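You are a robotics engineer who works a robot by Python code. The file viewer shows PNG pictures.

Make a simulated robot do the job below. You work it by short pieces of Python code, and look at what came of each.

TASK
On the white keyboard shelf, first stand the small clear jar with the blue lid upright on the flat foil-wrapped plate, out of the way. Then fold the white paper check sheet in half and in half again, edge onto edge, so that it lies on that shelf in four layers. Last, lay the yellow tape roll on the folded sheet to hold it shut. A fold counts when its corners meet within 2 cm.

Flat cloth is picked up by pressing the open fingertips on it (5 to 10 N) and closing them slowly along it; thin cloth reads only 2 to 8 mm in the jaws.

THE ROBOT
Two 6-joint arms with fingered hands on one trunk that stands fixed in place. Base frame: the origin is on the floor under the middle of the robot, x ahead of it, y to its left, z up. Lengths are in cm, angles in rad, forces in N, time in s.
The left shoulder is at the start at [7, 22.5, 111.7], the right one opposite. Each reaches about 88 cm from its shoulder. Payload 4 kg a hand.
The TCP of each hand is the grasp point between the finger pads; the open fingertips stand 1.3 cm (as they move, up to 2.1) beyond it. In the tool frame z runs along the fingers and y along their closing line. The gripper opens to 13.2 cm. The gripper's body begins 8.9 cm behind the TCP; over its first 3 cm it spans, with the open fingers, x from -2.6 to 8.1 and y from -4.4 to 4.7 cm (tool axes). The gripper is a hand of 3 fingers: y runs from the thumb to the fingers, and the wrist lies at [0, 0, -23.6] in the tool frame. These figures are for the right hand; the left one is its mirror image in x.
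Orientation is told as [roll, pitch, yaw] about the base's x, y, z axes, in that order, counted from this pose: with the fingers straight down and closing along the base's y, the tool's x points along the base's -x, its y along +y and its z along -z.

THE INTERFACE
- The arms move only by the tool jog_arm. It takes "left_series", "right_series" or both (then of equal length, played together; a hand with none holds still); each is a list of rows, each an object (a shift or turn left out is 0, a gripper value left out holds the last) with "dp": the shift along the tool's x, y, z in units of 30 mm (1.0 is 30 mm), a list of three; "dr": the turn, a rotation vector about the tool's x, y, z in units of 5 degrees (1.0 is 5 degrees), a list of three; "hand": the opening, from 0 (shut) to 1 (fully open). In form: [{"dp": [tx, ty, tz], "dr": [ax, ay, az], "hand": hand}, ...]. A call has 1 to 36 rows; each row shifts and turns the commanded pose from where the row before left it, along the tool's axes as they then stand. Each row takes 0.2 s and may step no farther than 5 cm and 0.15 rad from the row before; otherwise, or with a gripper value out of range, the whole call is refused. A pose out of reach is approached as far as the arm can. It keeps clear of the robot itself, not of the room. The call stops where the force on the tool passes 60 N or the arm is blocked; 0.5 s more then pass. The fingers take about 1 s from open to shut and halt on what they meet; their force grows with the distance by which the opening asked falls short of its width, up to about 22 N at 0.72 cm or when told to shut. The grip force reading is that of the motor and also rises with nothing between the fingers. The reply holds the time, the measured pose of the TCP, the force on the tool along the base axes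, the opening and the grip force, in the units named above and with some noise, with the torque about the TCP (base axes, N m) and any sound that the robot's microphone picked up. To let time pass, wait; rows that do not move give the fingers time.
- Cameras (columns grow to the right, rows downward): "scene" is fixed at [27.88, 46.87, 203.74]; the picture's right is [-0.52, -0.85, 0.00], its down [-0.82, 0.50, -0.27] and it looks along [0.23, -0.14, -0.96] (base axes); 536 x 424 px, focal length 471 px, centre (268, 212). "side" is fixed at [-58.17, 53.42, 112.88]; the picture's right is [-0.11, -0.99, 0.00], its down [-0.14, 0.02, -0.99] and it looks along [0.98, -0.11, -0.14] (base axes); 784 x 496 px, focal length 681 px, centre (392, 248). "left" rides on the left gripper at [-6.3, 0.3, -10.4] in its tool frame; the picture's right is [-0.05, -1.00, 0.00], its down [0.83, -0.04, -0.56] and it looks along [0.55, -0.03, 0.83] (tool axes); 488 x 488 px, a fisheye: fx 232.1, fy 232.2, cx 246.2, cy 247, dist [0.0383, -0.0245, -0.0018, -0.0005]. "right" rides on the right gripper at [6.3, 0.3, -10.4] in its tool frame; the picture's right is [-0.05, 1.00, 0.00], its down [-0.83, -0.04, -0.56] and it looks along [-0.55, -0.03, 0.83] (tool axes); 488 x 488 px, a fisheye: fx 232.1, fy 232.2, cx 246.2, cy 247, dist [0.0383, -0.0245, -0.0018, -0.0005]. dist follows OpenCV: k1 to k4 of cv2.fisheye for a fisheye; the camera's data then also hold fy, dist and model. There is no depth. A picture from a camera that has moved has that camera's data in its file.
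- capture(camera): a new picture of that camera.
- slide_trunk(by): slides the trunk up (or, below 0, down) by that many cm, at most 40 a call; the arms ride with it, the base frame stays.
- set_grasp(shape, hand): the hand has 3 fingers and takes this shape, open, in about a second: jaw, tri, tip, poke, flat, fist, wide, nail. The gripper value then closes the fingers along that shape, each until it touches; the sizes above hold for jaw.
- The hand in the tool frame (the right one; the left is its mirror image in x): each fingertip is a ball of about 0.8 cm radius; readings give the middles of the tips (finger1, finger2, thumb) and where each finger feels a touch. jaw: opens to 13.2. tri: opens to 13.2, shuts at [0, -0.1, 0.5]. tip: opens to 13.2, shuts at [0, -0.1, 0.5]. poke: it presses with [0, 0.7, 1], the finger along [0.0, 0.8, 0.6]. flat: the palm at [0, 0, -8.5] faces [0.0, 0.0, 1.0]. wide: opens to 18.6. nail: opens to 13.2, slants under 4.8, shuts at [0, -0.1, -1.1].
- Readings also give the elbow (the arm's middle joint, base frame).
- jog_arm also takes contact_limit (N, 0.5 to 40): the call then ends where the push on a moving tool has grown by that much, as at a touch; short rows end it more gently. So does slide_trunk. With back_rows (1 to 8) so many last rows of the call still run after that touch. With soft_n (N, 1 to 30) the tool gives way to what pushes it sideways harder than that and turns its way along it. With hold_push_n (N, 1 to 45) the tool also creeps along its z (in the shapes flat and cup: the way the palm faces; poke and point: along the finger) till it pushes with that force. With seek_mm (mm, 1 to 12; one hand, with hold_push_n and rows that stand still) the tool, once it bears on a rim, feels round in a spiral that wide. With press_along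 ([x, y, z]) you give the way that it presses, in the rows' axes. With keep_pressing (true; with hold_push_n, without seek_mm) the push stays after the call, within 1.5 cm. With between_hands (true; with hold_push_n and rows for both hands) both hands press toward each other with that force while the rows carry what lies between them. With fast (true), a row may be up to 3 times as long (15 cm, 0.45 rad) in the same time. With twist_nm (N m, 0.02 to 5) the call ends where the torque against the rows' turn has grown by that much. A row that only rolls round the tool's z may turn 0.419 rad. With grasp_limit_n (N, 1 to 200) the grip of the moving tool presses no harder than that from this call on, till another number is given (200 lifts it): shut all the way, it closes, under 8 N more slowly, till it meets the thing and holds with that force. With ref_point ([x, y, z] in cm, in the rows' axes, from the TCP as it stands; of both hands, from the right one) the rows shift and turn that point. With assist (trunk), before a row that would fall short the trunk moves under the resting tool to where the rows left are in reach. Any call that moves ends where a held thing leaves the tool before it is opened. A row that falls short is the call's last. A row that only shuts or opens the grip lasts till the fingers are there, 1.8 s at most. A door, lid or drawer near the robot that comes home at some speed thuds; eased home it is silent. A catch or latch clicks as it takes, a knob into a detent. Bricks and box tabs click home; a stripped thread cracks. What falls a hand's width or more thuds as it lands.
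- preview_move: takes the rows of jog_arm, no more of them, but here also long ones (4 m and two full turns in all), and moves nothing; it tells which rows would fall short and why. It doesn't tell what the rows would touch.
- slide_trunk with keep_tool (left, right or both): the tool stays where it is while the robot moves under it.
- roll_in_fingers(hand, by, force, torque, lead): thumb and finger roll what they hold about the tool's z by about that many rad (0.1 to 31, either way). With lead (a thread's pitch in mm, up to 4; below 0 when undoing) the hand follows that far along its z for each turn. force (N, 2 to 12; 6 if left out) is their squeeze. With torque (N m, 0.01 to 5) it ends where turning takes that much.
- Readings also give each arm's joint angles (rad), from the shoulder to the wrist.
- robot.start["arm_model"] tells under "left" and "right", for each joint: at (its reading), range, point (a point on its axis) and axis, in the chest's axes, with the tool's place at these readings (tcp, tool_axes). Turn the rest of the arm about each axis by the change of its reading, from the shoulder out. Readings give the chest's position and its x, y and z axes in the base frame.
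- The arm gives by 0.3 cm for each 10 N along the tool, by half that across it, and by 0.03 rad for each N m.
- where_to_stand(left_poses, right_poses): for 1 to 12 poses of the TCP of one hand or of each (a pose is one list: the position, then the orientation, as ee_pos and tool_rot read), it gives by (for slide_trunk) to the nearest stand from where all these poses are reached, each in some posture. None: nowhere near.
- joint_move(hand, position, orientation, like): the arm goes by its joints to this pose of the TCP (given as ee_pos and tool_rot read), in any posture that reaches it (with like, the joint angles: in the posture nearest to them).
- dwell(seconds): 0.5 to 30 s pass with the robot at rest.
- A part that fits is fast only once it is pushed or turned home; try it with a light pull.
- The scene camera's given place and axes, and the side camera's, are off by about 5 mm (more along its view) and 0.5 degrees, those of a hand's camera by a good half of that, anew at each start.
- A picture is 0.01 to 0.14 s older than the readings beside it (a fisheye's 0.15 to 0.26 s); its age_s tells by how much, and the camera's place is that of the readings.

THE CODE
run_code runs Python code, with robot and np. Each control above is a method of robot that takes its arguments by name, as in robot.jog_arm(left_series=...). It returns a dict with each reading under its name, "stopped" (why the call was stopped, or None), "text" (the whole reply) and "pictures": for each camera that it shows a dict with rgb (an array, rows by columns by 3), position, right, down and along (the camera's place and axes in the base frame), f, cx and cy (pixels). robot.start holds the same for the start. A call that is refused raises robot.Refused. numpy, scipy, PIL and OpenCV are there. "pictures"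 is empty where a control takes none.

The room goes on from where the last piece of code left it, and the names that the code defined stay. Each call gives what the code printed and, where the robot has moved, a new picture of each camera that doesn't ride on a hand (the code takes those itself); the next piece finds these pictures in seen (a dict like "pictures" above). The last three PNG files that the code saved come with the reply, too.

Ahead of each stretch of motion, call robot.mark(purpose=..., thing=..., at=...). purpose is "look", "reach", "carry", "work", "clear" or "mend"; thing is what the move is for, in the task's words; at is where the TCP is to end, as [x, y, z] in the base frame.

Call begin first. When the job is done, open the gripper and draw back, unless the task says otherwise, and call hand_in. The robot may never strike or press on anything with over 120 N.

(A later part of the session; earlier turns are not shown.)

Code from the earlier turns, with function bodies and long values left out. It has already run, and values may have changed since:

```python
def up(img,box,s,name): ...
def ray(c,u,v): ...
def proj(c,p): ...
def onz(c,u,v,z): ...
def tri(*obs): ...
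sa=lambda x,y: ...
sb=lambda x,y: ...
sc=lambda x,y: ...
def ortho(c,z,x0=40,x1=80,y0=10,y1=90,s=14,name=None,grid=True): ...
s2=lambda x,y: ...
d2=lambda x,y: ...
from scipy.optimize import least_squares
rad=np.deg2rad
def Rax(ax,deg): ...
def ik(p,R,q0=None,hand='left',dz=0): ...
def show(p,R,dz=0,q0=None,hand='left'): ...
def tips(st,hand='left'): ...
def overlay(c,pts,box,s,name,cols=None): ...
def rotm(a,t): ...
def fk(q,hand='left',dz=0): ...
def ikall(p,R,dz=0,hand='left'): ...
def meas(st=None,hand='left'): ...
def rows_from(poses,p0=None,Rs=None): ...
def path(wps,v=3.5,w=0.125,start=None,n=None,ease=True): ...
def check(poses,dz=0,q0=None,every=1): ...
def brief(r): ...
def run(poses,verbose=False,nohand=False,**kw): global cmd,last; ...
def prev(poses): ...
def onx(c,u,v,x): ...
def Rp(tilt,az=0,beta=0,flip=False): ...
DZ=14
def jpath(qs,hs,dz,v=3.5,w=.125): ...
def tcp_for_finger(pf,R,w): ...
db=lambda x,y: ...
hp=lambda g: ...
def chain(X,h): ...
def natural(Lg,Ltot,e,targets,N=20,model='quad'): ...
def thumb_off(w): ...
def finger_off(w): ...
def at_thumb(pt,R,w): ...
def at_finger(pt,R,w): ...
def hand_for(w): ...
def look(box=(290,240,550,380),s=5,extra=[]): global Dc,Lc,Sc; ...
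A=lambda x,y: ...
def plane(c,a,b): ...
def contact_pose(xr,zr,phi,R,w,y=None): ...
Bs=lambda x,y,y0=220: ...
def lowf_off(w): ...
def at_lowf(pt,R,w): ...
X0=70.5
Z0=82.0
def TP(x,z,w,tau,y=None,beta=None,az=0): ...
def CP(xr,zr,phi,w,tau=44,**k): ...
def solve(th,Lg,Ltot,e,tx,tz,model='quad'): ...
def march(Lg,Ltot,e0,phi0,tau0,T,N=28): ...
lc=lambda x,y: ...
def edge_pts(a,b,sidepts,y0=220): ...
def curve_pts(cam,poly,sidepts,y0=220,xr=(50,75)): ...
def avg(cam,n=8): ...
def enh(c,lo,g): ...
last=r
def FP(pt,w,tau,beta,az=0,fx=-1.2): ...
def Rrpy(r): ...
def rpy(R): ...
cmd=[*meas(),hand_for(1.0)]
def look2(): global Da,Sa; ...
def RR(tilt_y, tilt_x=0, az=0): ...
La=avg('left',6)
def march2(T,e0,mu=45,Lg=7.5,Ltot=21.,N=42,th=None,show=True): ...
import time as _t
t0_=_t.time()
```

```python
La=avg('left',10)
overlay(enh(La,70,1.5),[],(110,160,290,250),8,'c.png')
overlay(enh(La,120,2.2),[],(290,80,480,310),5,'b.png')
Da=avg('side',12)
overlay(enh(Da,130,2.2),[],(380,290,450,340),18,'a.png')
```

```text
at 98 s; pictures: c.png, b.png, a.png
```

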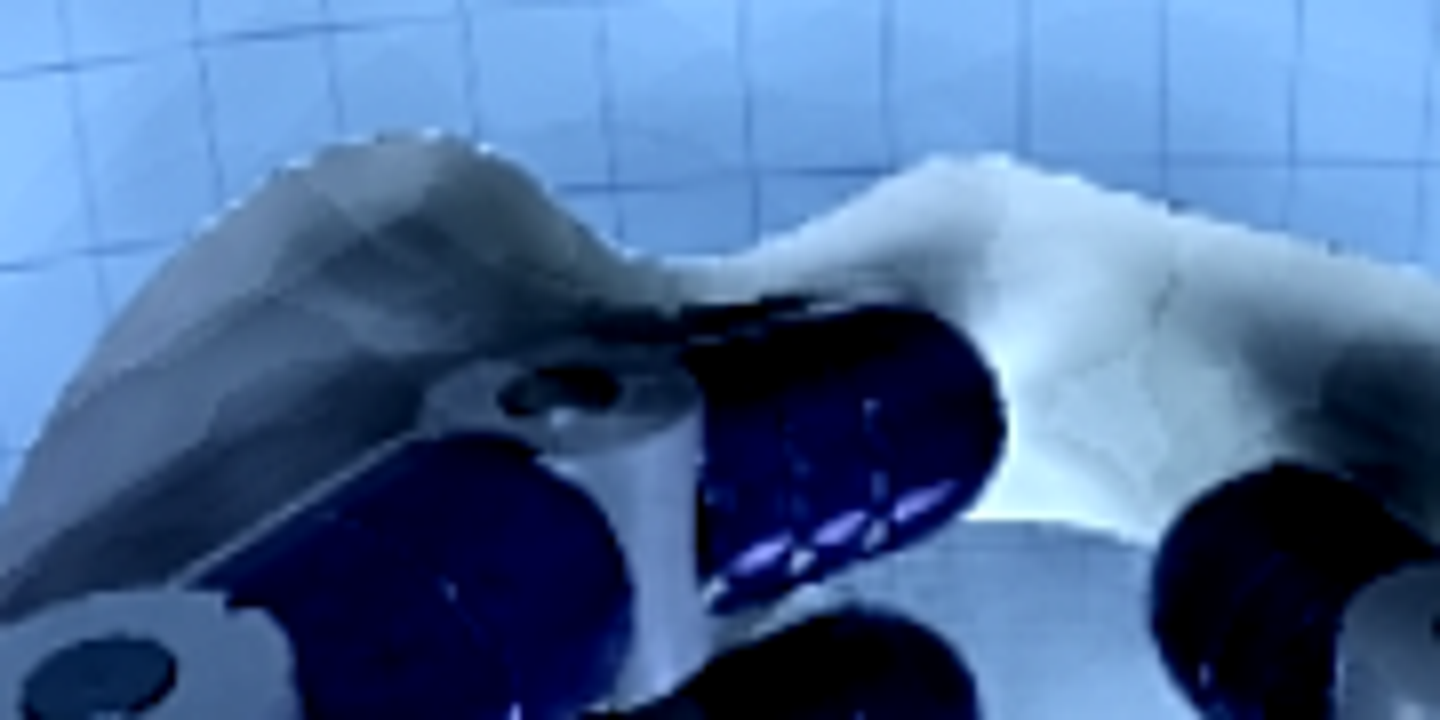

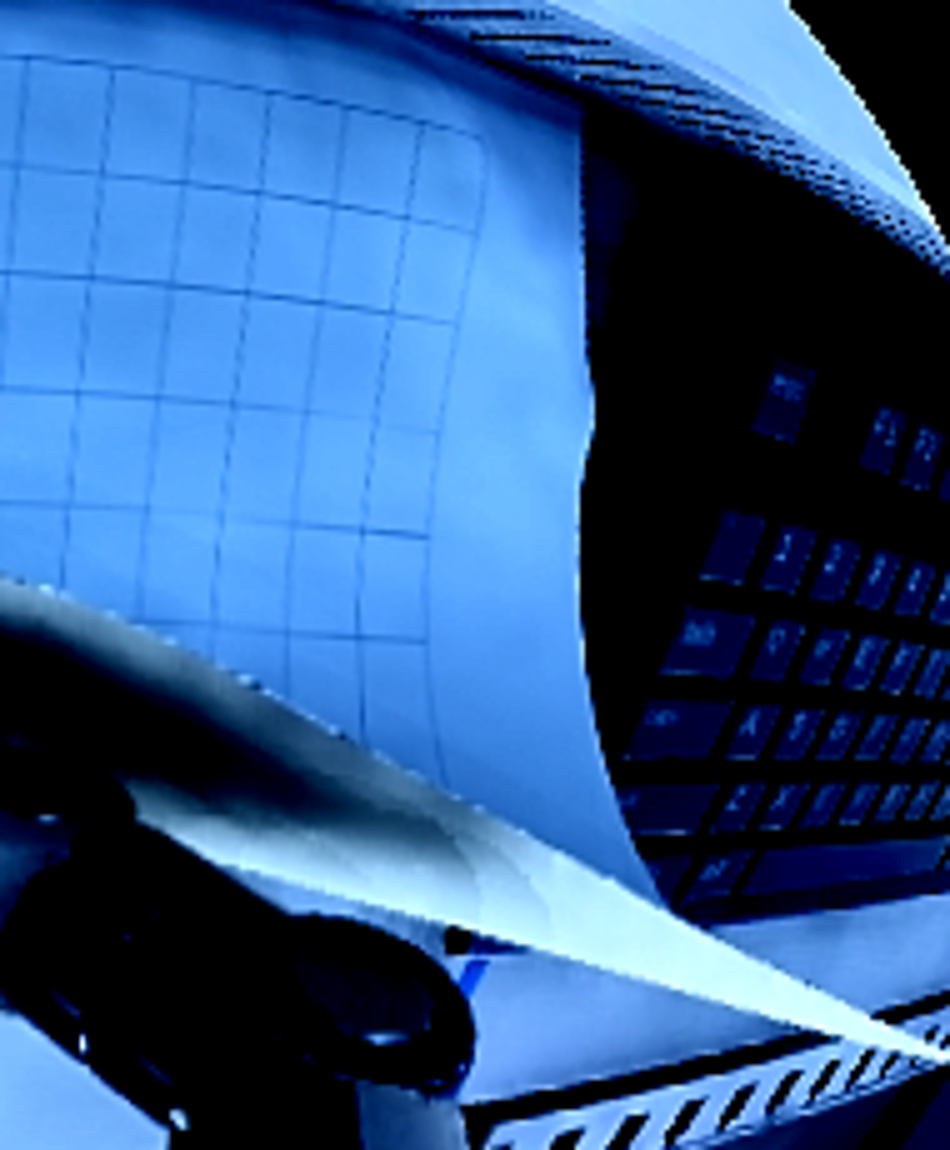

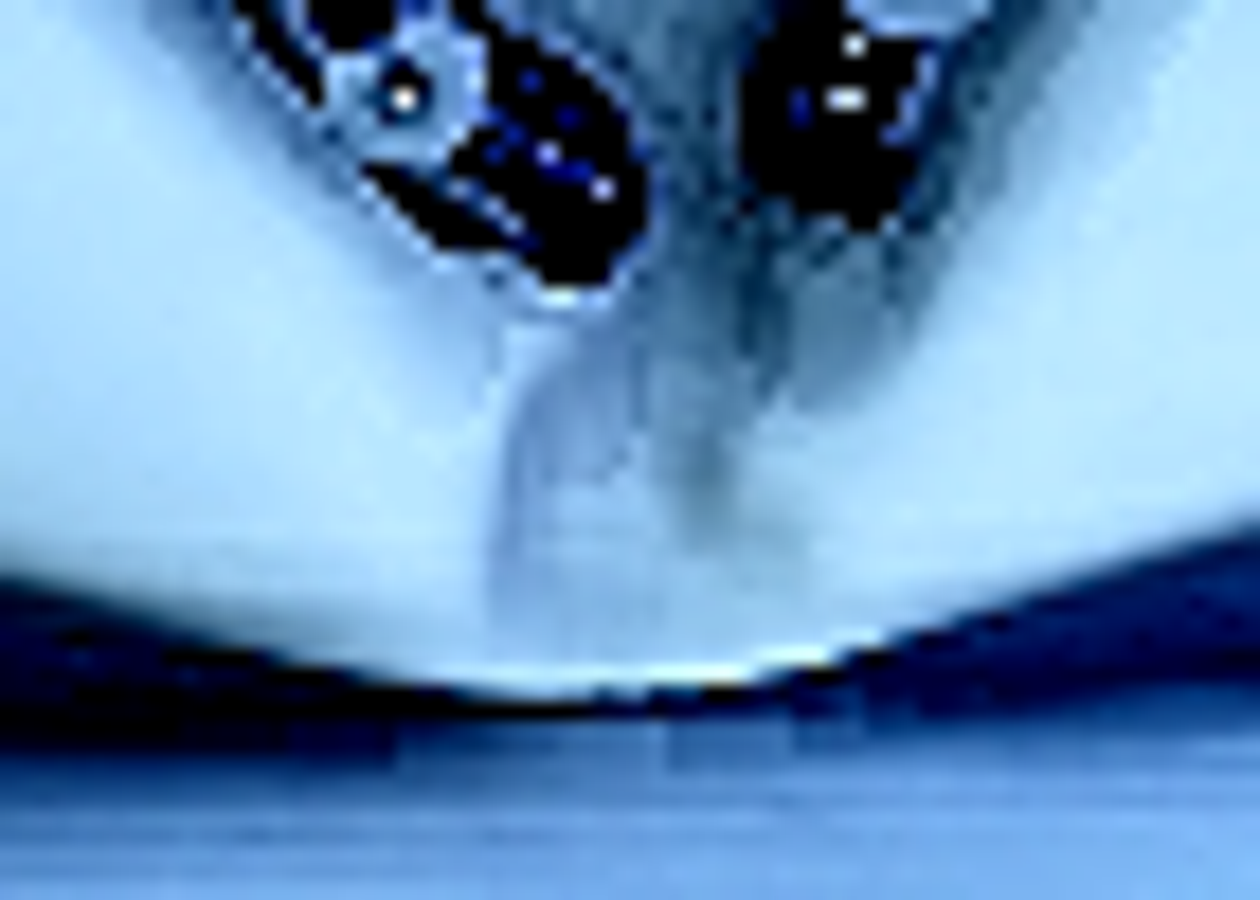

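```python
def FK2(th,f1,beta=0,fx=-1.2):
    th=np.array(th,float); v=np.array(f1,float)-th; s_=np.sqrt(v@v-fx**2-.01); w_=s_-1.7
    sol=least_squares(lambda a:Rp(a[0],a[1],beta)@np.array([fx,s_,.1])-v,[0,90]).x
    R_=Rp(sol[0],sol[1],beta); return (at_thumb(th,R_,w_),R_,hand_for(w_))
def desc(po):
    p_,R_,h_=po; w_=h_*13.2
    return 'w %.2f th %s f1 %s f2 %s rpy %s'%(w_,(p_+R_@thumb_off(w_)).round(2),(p_+R_@np.array([-1.2,w_/2+.78,.48])).round(2),(p_+R_@np.array([1.2,w_/2+.78,.48])).round(2),np.degrees(rpy(R_)).round(1))
K=[((61.0,33.3,87.0),(62.15,38.2,87.0)),((60.4,32.1,86.55),(61.4,40.5,87.0)),((60.0,30.9,86.2),(60.8,42.7,87.0))]
wps=[FK2(*k_) for k_ in K]
for w_ in wps: print(desc(w_))
P=path(wps,n=11)
print([round(p_[2]*13.2,2) for p_ in P]); check(P,DZ,every=5)
robot.mark(purpose='work',thing='white paper check sheet',at=[float(a) for a in P[-1][0]])
r=run(P)
print(tips(last),r['left_moment'])
look2()
```

```text
w 3.19 th [61.  33.3 87. ] f1 [62.15 38.2  87.  ] f2 [59.75 38.18 87.  ] rpy [1.2 0.  0.6]
w 6.69 th [60.4  32.1  86.55] f1 [61.4 40.5 87. ] f2 [59.   40.44 87.  ] rpy [3.8 0.  1.4]
w 10.09 th [60.  30.9 86.2] f1 [60.8 42.7 87. ] f2 [58.4  42.62 87.  ] rpy [4.4 0.  1.9]
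[1.01, 1.09, 1.31, 1.67, 2.14, 2.73, 3.52, 5.42, 7.56, 9.25, 10.09]
0 [61.5  35.59 87.73] q [ 1.95  0.35  1.22 -0.02 -0.73  1.26] dq 0.02 e 0.00 elb [ 39.  34. 133.] wr [ 61.  38. 111.]
5 [61.08 35.76 87.48] q [ 1.97  0.3   1.28 -0.19 -0.67  1.45] dq 0.04 e 0.00 elb [ 39.  32. 134.] wr [ 61.  36. 111.]
10 [59.8  36.82 87.03] q [ 1.99  0.3   1.35 -0.33 -0.62  1.6 ] dq 0.01 e 0.00 elb [ 39.  32. 135.] wr [ 60.  35. 111.]
t 100.8 stopped None pos [59.82, 36.71, 87.11] rot [0.08, 0.0, 0.035] F [0.2, -0.2, 0.5] w 9.53 grip 0.2 q [1.983, 0.293, 0.0, 1.335, -0.326, -0.616, 1.6]
[array([60.83, 42.49, 87.03]), array([58.36, 42.38, 87.04]), array([60.02, 30.8 , 86.07])] [-0.02, -0.03, -0.04]
at 101 s; pictures: scene, side, c.png, a.png, b.png
```

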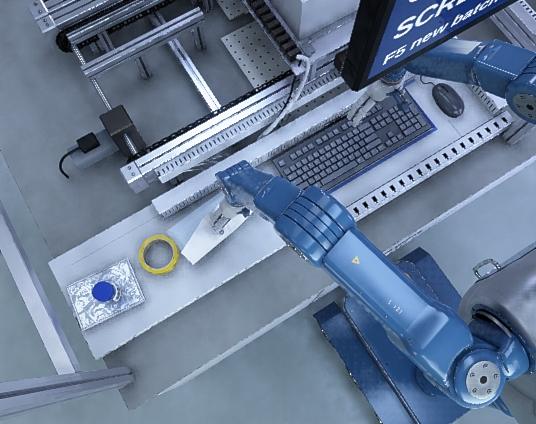

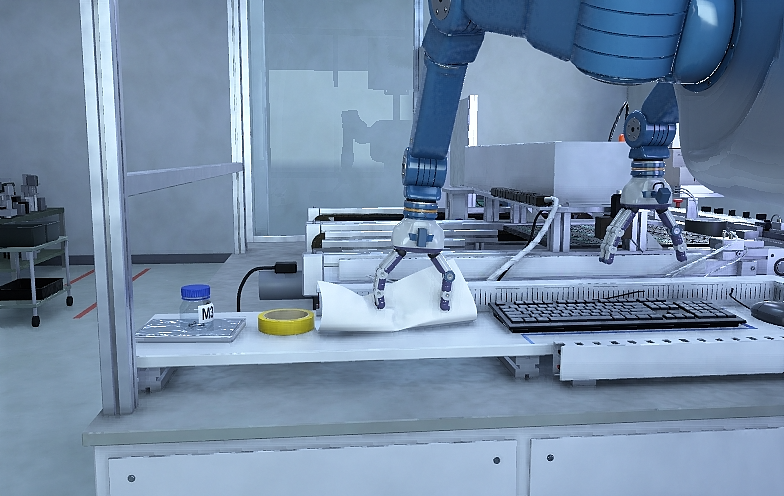

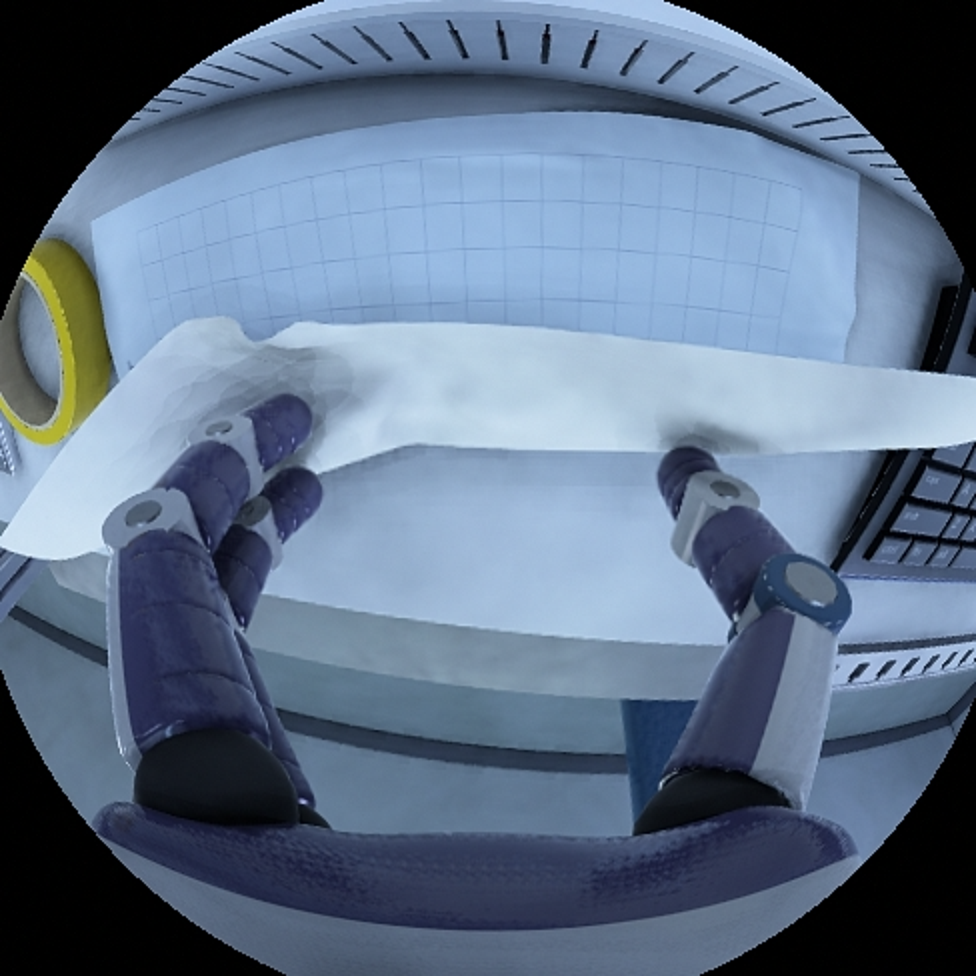

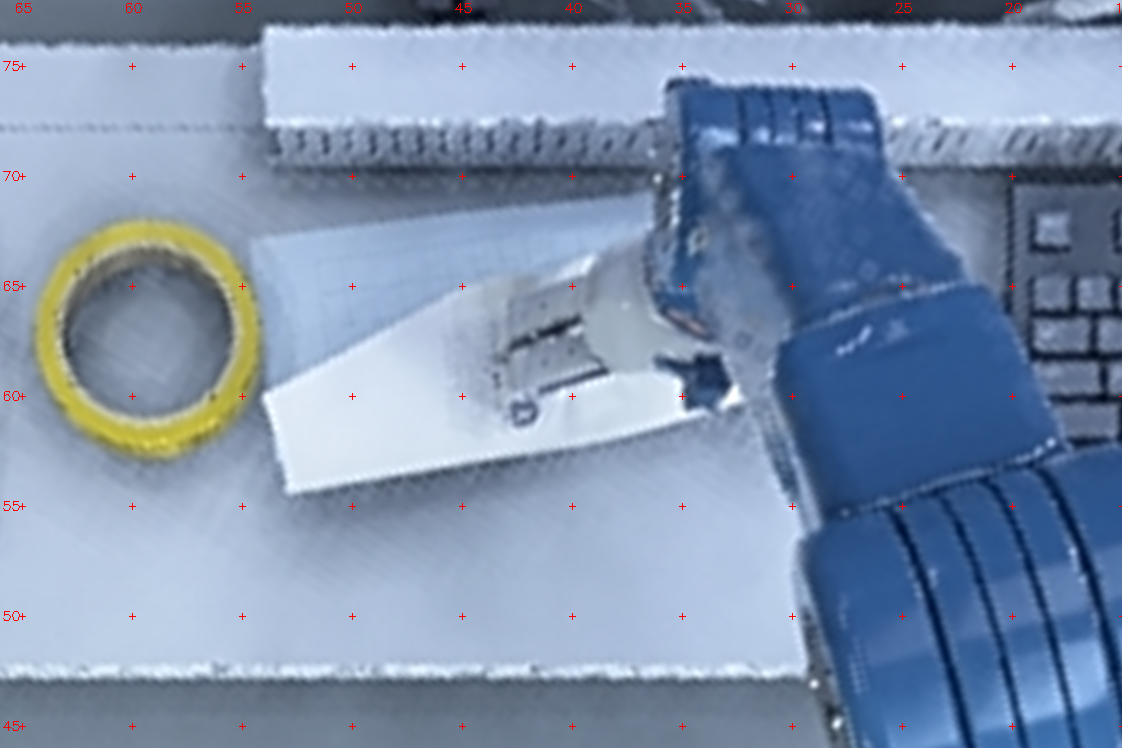

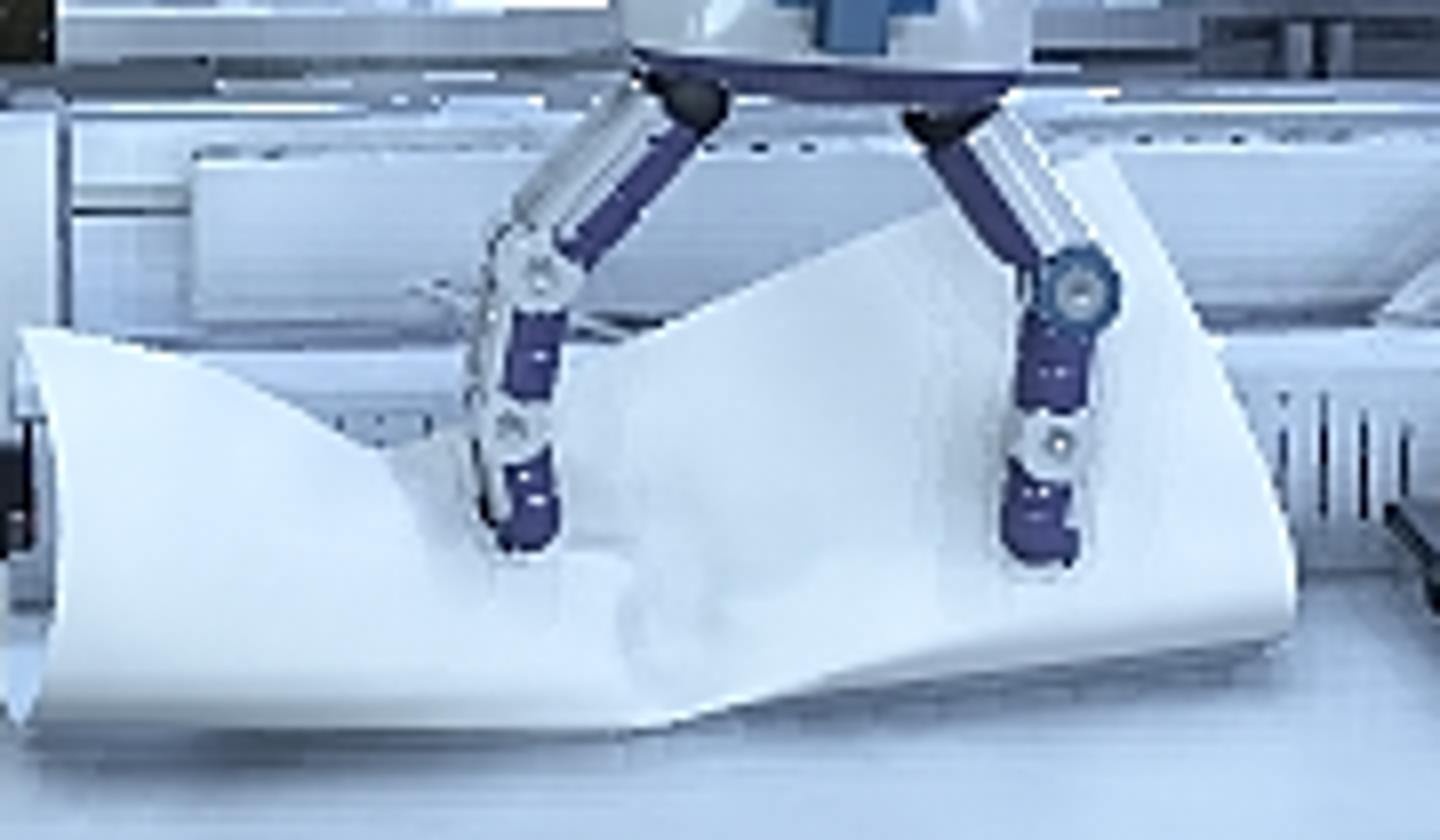

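```python
B8=lambda x,y:(Dc,315+x/8-.5,240+y/8-.5)
def edge3d(hand_pts,side_pts,mapper=B8):
    sp=np.array(side_pts,float); tt=np.linspace(0,len(sp)-1,400); dense=np.stack([np.interp(tt,np.arange(len(sp)),sp[:,i]) for i in (0,1)],1)
    out=[]
    for hp_ in hand_pts:
        o1,d1=ray(*lc(*hp_)); best=None
        for q_ in dense:
            o2,d2=ray(*mapper(*q_)); o2=o2+np.array([0,.2,.3]); n_=np.cross(d1,d2); dist=abs((o2-o1)@n_)/np.linalg.norm(n_)
            t_=np.cross(o2-o1,d2)@n_/(n_@n_)
            if t_>2 and (best is None or dist<best[0]): best=(dist,o1+t_*d1,q_)
        print(hp_,best[1].round(2),'miss %.2f'%best[0],best[2].round(0)); out.append(best[1])
    return np.array(out)
E=edge3d([(3,535),(60,450),(110,390),(160,338),(195,318),(235,322),(255,341),(300,322),(400,323),(500,324),(600,333),(700,345),(800,355),(900,368),(972,377)],
 [(22,328),(100,345),(200,365),(300,415),(385,457),(440,438),(570,372),(640,340),(750,290),(850,248),(945,207),(1105,152)])
print('arc',np.r_[0,np.cumsum(np.linalg.norm(np.diff(E,axis=0),axis=1))].round(1))
La=avg('left',4); ortho(La,82.0,52,74,17,59,32,'a.png')
print(Lc['position'])
```

```text
(3, 535) [58.17 52.73 91.27] miss 0.00 [ 48. 334.]
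(60, 450) [60.85 48.8  89.69] miss 0.01 [226. 378.]
(110, 390) [62.18 47.03 88.51] miss 0.00 [303. 416.]
(160, 338) [63.28 45.58 87.54] miss 0.01 [364. 446.]
(195, 318) [63.75 44.31 87.45] miss 0.00 [418. 446.]
(235, 322) [63.8  42.51 88.23] miss 0.00 [496. 410.]
(255, 341) [63.5  41.72 88.7 ] miss 0.00 [532. 391.]
(300, 322) [64.04 40.36 89.2 ] miss 0.02 [588. 364.]
(400, 323) [64.31 38.16 90.11] miss 0.01 [683. 321.]
(500, 324) [64.57 36.58 90.74] miss 0.01 [749. 290.]
(600, 333) [64.73 35.27 91.23] miss 0.01 [805. 267.]
(700, 345) [64.89 34.08 91.67] miss 0.00 [854. 246.]
(800, 355) [65.15 32.91 92.09] miss 0.03 [901. 226.]
(900, 368) [65.47 31.62 92.53] miss 0.00 [955. 204.]
(972, 377) [65.8  30.42 92.84] miss 0.01 [1004.  187.]
arc [ 0.   5.   7.5  9.6 10.9 12.9 13.9 15.4 17.8 19.5 20.9 22.2 23.5 24.9 26.2]
[66.01 36.29 97.16]
at 101 s; pictures: a.png
```

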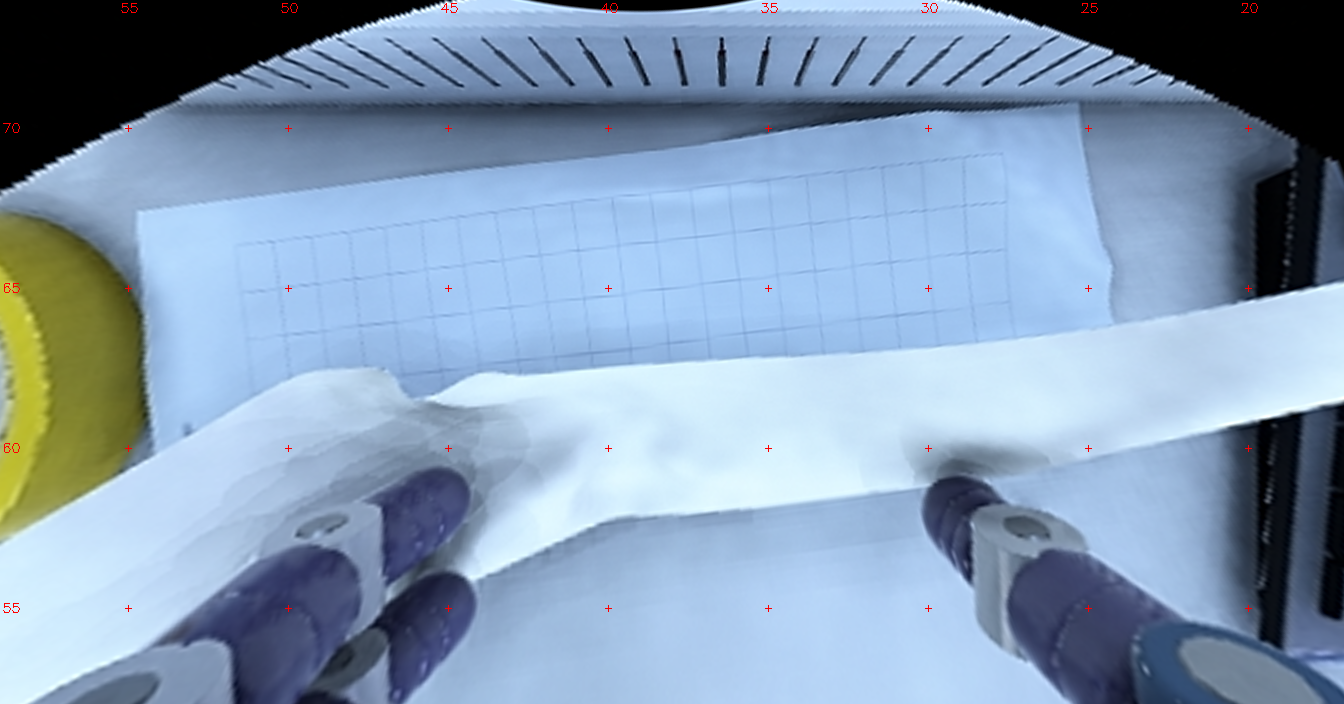

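```python
K=[((59.6,31.9,86.5),(61.0,42.1,87.1)),((59.7,33.4,86.7),(61.1,41.5,87.25)),((60.2,33.2,86.6),(60.5,41.1,87.8)),((60.3,32.7,86.5),(59.0,40.9,88.2)),((60.3,32.2,86.45),(57.5,42.0,87.8)),((60.3,31.8,86.4),(57.4,43.6,86.9))]
wps=[FK2(*k_) for k_ in K]
for w_ in wps: print(desc(w_))
P=path(wps,v=0.6,w=0.06)
print(len(P),[round(p_[2]*13.2,2) for p_ in P]); check(P,DZ,every=5)
robot.mark(purpose='work',thing='white paper check sheet',at=[float(a) for a in P[-1][0]])
r=run(P)
print(tips(last),r['left_moment'])
look2()
```

```text
w 8.54 th [59.6 31.9 86.5] f1 [61.  42.1 87.1] f2 [58.6  42.15 87.1 ] rpy [ 3.9 -0.  -1.1]
w 6.45 th [59.7 33.4 86.7] f1 [61.1  41.5  87.25] f2 [58.7  41.56 87.25] rpy [ 4.6  0.  -1.4]
w 6.21 th [60.2 33.2 86.6] f1 [60.5 41.1 87.8] f2 [58.12 40.83 87.8 ] rpy [9.5 0.  6.6]
w 6.69 th [60.3 32.7 86.5] f1 [59.  40.9 88.2] f2 [56.71 40.19 88.2 ] rpy [12.4  0.  17.3]
w 8.51 th [60.3  32.2  86.45] f1 [57.5 42.  87.8] f2 [55.29 41.07 87.8 ] rpy [ 8.2  0.  22.7]
w 10.40 th [60.3 31.8 86.4] f1 [57.4 43.6 86.9] f2 [55.14 42.8  86.9 ] rpy [ 2.8  0.  19.5]
14 [9.61, 8.21, 6.4, 6.27, 6.21, 6.21, 6.29, 6.45, 6.67, 7.31, 8.34, 9.29, 10.04, 10.4]
0 [59.74 36.88 87.11] q [ 2.    0.31  1.35 -0.33 -0.61  1.58] dq 0.02 e 0.00 elb [ 39.  32. 135.] wr [ 60.  35. 111.]
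5 [59.73 37.02 87.66] q [ 2.    0.25  1.36 -0.46 -0.65  1.84] dq 0.08 e 0.00 elb [ 40.  31. 135.] wr [ 60.  33. 111.]
10 [58.36 36.84 87.59] q [ 2.01  0.27  1.38 -0.43 -0.66  2.06] dq 0.03 e 0.00 elb [ 39.  31. 135.] wr [ 60.  34. 111.]
13 [58.27 37.55 87.08] q [ 2.02  0.35  1.39 -0.34 -0.61  1.87] dq 0.04 e 0.00 elb [ 39.  34. 135.] wr [ 59.  36. 111.]
time: 102.2
left_ee_pos: [59.65, 37.11, 87.29]
left_tool_rot: [0.08, -0.006, -0.026]
left_force: [0.6, 0.2, 0.9]
left_moment: [-0.02, -0.03, 0.0]
left_gripper_width: 6.02
left_grasp_force: 0.0
left_shape: jaw
left_fingertips: [[-1.24, 3.78, 0.52], [1.22, 3.82, 0.55], [0.06, -3.88, 0.4]]
left_joint angles: [1.997, 0.307, 0.0, 1.351, -0.346, -0.607, 1.548]
left_elbow: [36.51, 32.08, 135.34]
right_ee_pos: [64.21, -8.22, 93.81]
right_tool_rot: [-0.008, -0.001, -0.013]
right_force: [-0.5, 0.6, -0.1]
right_moment: [-0.01, 0.01, 0.01]
right_gripper_width: 13.2
right_grasp_force: 0.1
right_shape: jaw
right_fingertips: [[1.19, 7.37, 0.55], [-1.25, 7.39, 0.52], [-0.05, -7.51, 0.43]]
right_joint angles: [2.025, -0.302, 0.0, 1.131, 0.155, -0.866, -1.386]
right_elbow: [36.02, -12.98, 136.62]
left joints allow a turn about the tool's z of: [4.538, -1.396]
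trunk travel left (down, up): [-79.1, 4.9]
chest position: [2.49, 0.0, 125.71]
chest axes: [[0.9998, 0.0, -0.0192], [0.0, 1.0, -0.0001], [0.0192, 0.0001, 0.9998]]
stopped in row 4 (left hand): the held thing left the tool; the commanded pose is now the measured one
[array([60.99, 40.89, 87.08]), array([58.53, 40.99, 87.04]), array([59.49, 33.28, 86.58])] [-0.02, -0.03, 0.0]
at 102 s; pictures: scene, side, c.png, a.png, b.png
```

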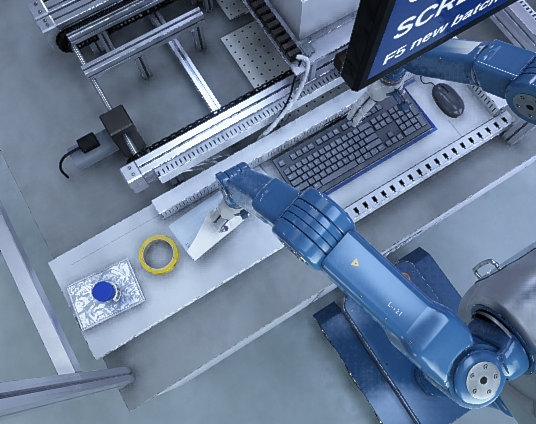

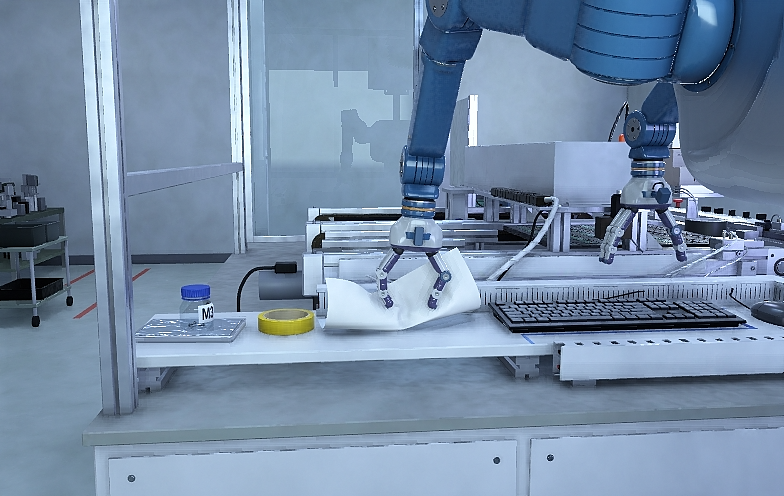

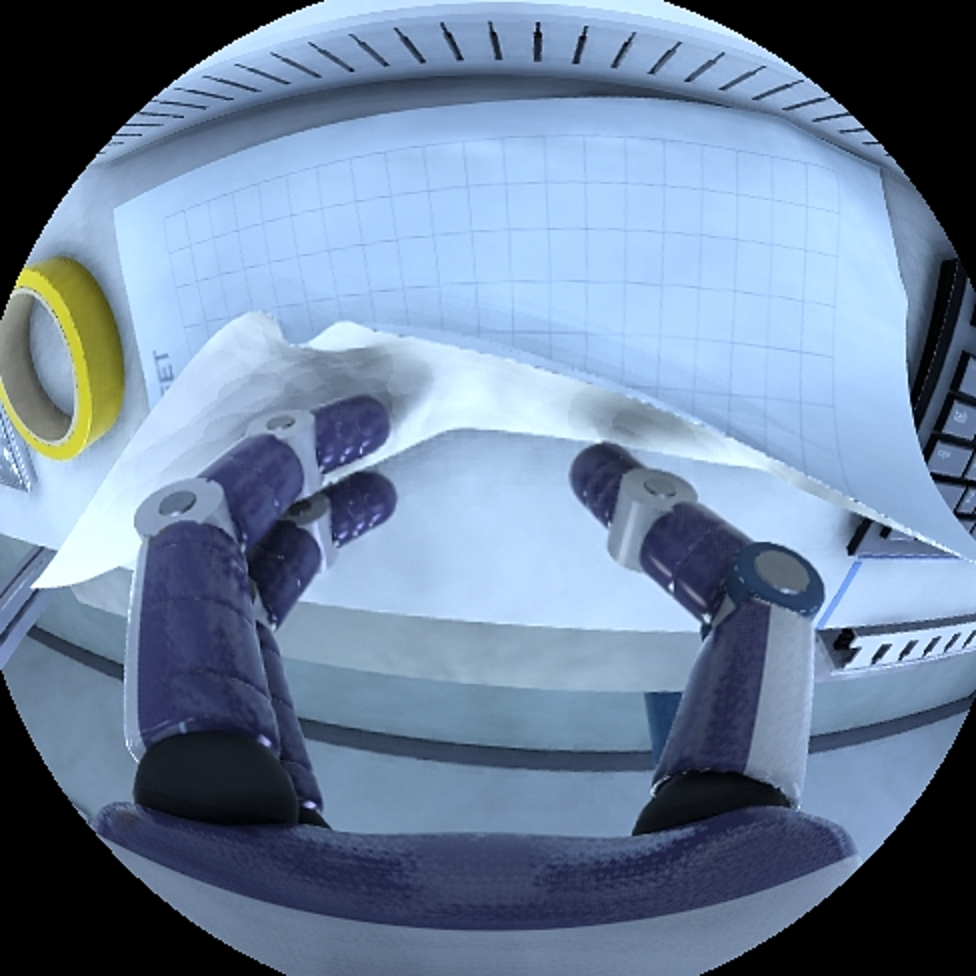

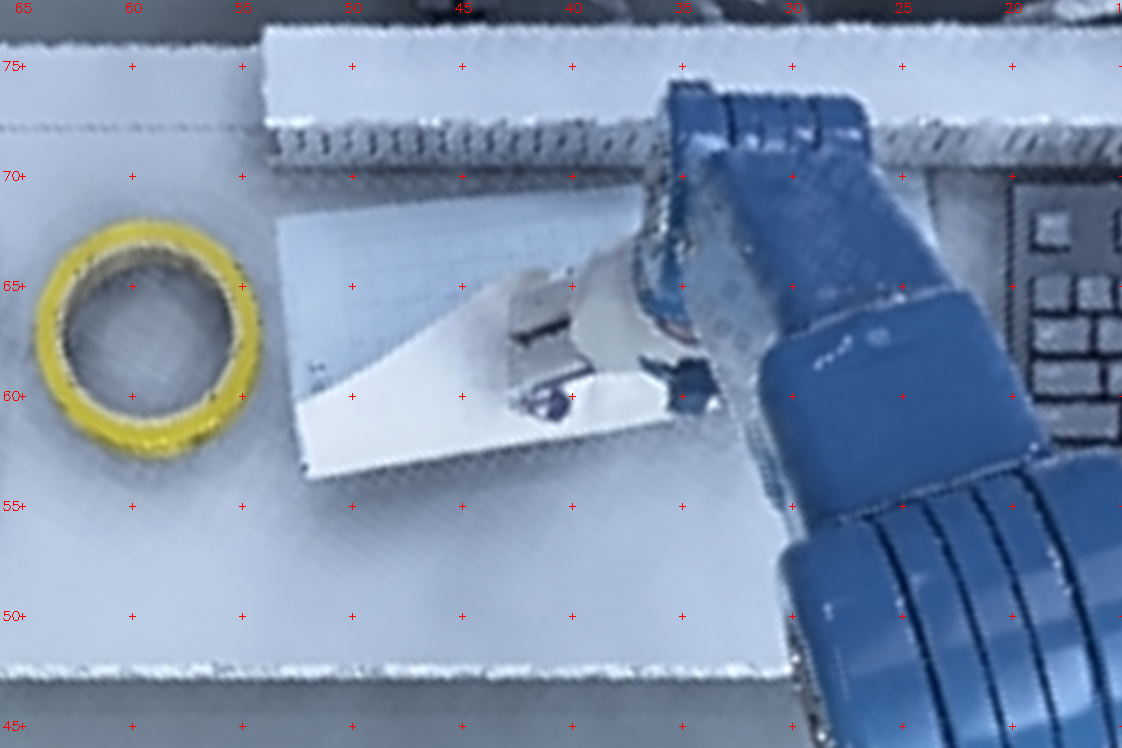

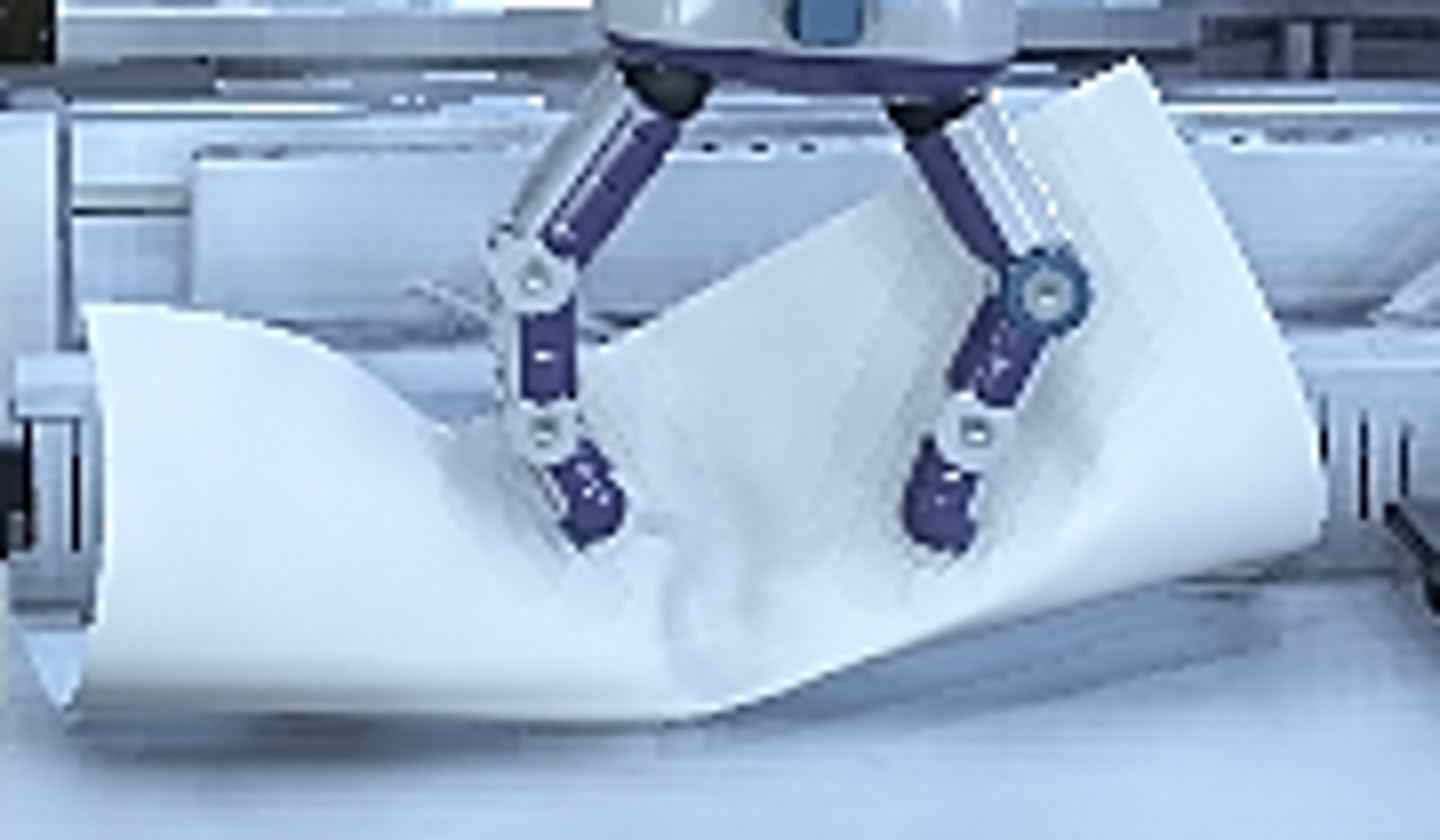

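```python
K=[((60.2,33.1,86.6),(60.4,40.8,87.8)),((60.4,32.8,86.5),(59.0,40.7,88.2)),((60.4,32.4,86.45),(57.5,41.9,87.8)),((60.4,32.2,86.4),(57.4,43.8,86.9))]
wps=[FK2(*k_) for k_ in K]
cmd[2]=hand_for(6.1)
P=path(wps,v=0.6,w=0.06)
print(len(P),[round(p_[2]*13.2,2) for p_ in P])
robot.mark(purpose='work',thing='white paper check sheet',at=[float(a) for a in P[-1][0]])
r=run(P)
print(tips(last),r['left_moment'])
look2()
```

```text
13 [6.07, 6.03, 6.01, 6.0, 6.02, 6.11, 6.25, 6.46, 7.22, 8.24, 9.16, 9.88, 10.23]
t 105.6 stopped None pos [58.37, 37.79, 87.03] rot [0.049, 0.003, 0.36] F [0.3, -0.2, 1.0] w 10.14 grip 0.0 q [2.004, 0.351, 0.0, 1.365, -0.323, -0.627, 1.873]
[array([57.45, 43.8 , 86.71]), array([55.14, 42.96, 86.75]), array([60.52, 32.22, 86.33])] [0.03, -0.01, 0.04]
at 106 s; pictures: scene, side, c.png, a.png, b.png
```

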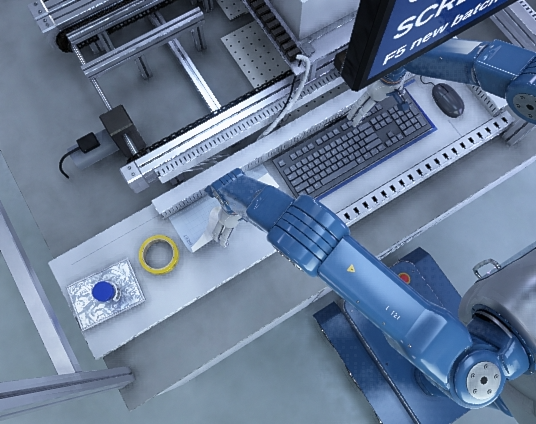

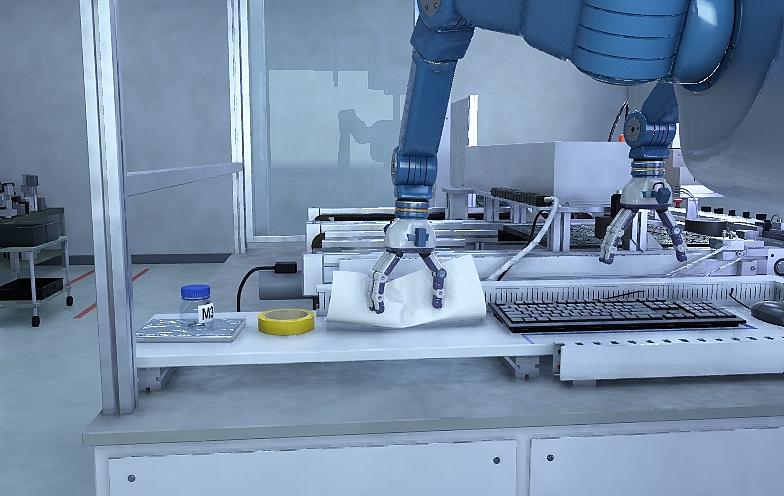

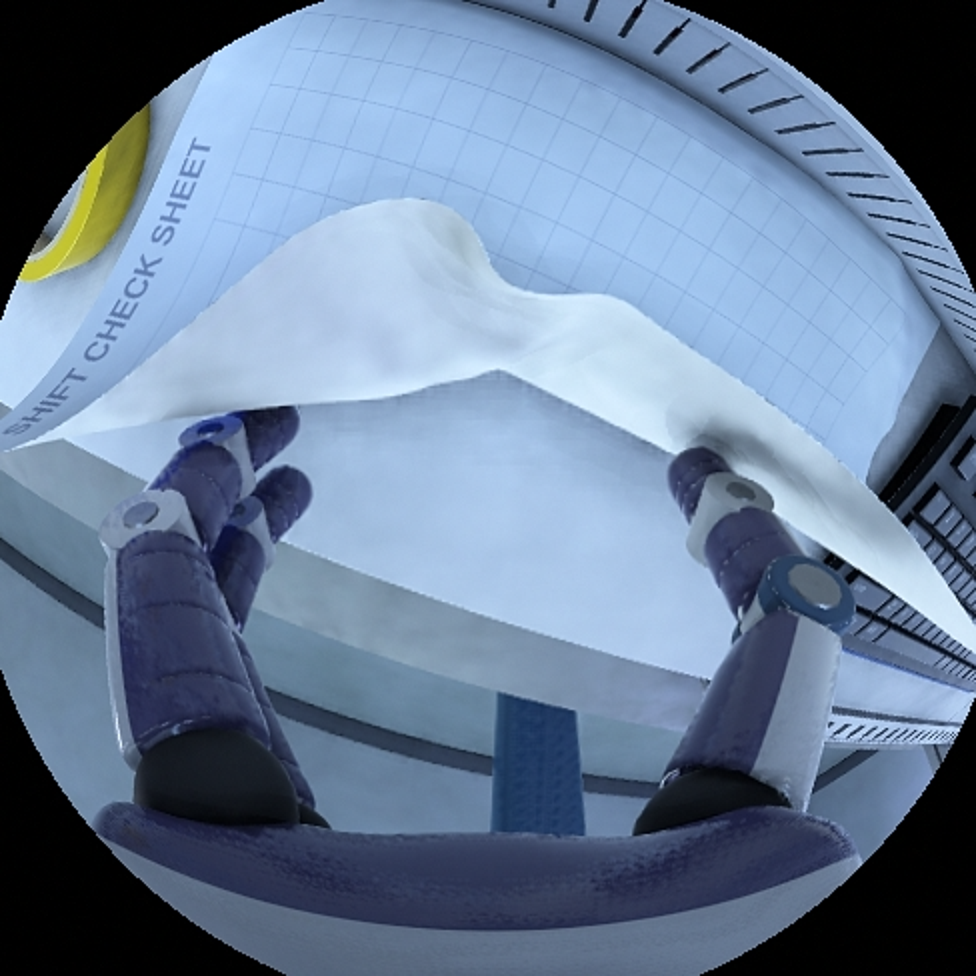

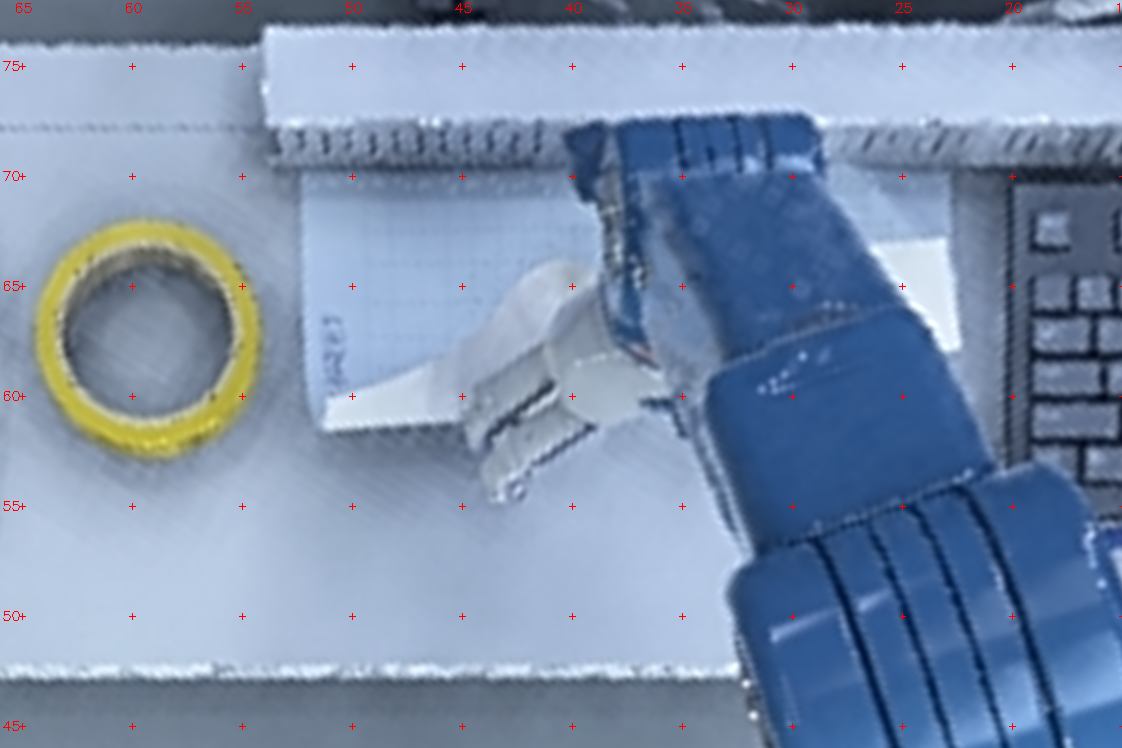

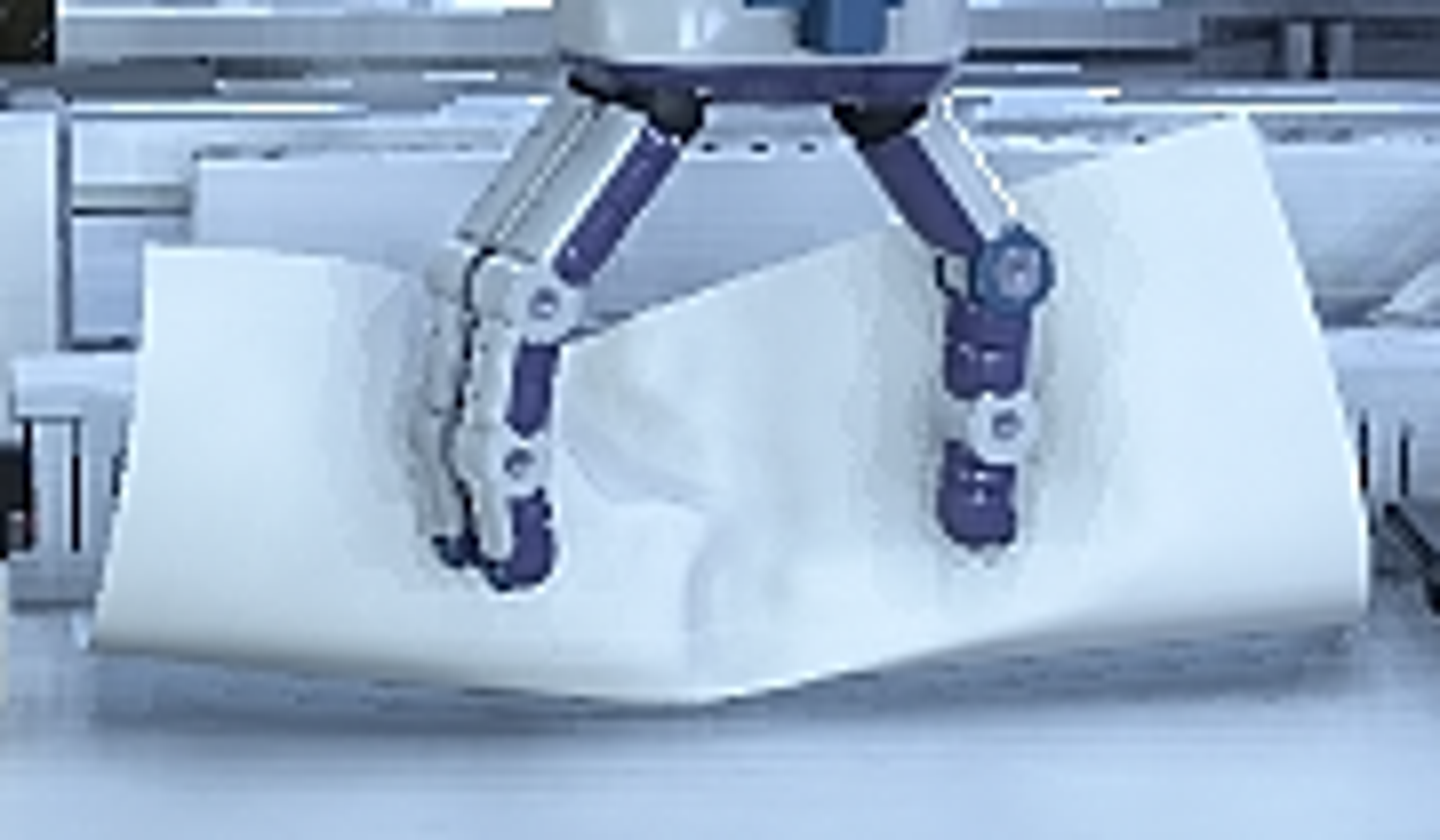

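```python
E=edge3d([(5,450),(70,415),(150,360),(220,297),(300,235),(360,205),(410,198),(460,215),(490,262),(530,292),(610,295),(680,340),(760,400),(860,485),(920,555),(972,625)],
 [(147,243),(250,250),(400,268),(470,310),(565,345),(700,297),(880,230),(1020,185),(1245,113)])
print('arc',np.r_[0,np.cumsum(np.linalg.norm(np.diff(E,axis=0),axis=1))].round(1))
La=avg('left',4); ortho(La,82.0,52,74,17,59,32,'a.png')
print(Lc['position'])
```

```text
(5, 450) [58.32 47.62 92.88] miss 0.02 [283. 254.]
(70, 415) [59.5  45.73 92.42] miss 0.00 [368. 264.]
(150, 360) [60.64 44.37 91.77] miss 0.01 [426. 283.]
(220, 297) [61.72 43.6  91.14] miss 0.01 [456. 302.]
(300, 235) [62.85 42.79 90.58] miss 0.00 [488. 317.]
(360, 205) [63.51 42.15 90.22] miss 0.01 [513. 326.]
(410, 198) [63.83 41.53 89.93] miss 0.01 [539. 336.]
(460, 215) [63.85 40.73 89.76] miss 0.03 [574. 342.]
(490, 262) [63.37 40.01 90.1 ] miss 0.01 [607. 330.]
(530, 292) [63.23 39.29 90.38] miss 0.01 [639. 319.]
(610, 295) [63.73 38.27 90.61] miss 0.02 [680. 304.]
(680, 340) [63.68 37.16 91.01] miss 0.04 [728. 287.]
(760, 400) [63.6  35.8  91.51] miss 0.01 [789. 264.]
(860, 485) [63.51 33.74 92.24] miss 0.03 [879. 230.]
(920, 555) [63.31 31.86 92.88] miss 0.01 [961. 204.]
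(972, 625) [63.09 29.29 93.73] miss 0.03 [1074.  168.]
arc [ 0.   2.3  4.2  5.6  7.1  8.1  8.9  9.7 10.6 11.4 12.6 13.7 15.2 17.4 19.4 22.1]
[64.14 39.91 97.33]
at 106 s; pictures: a.png
```

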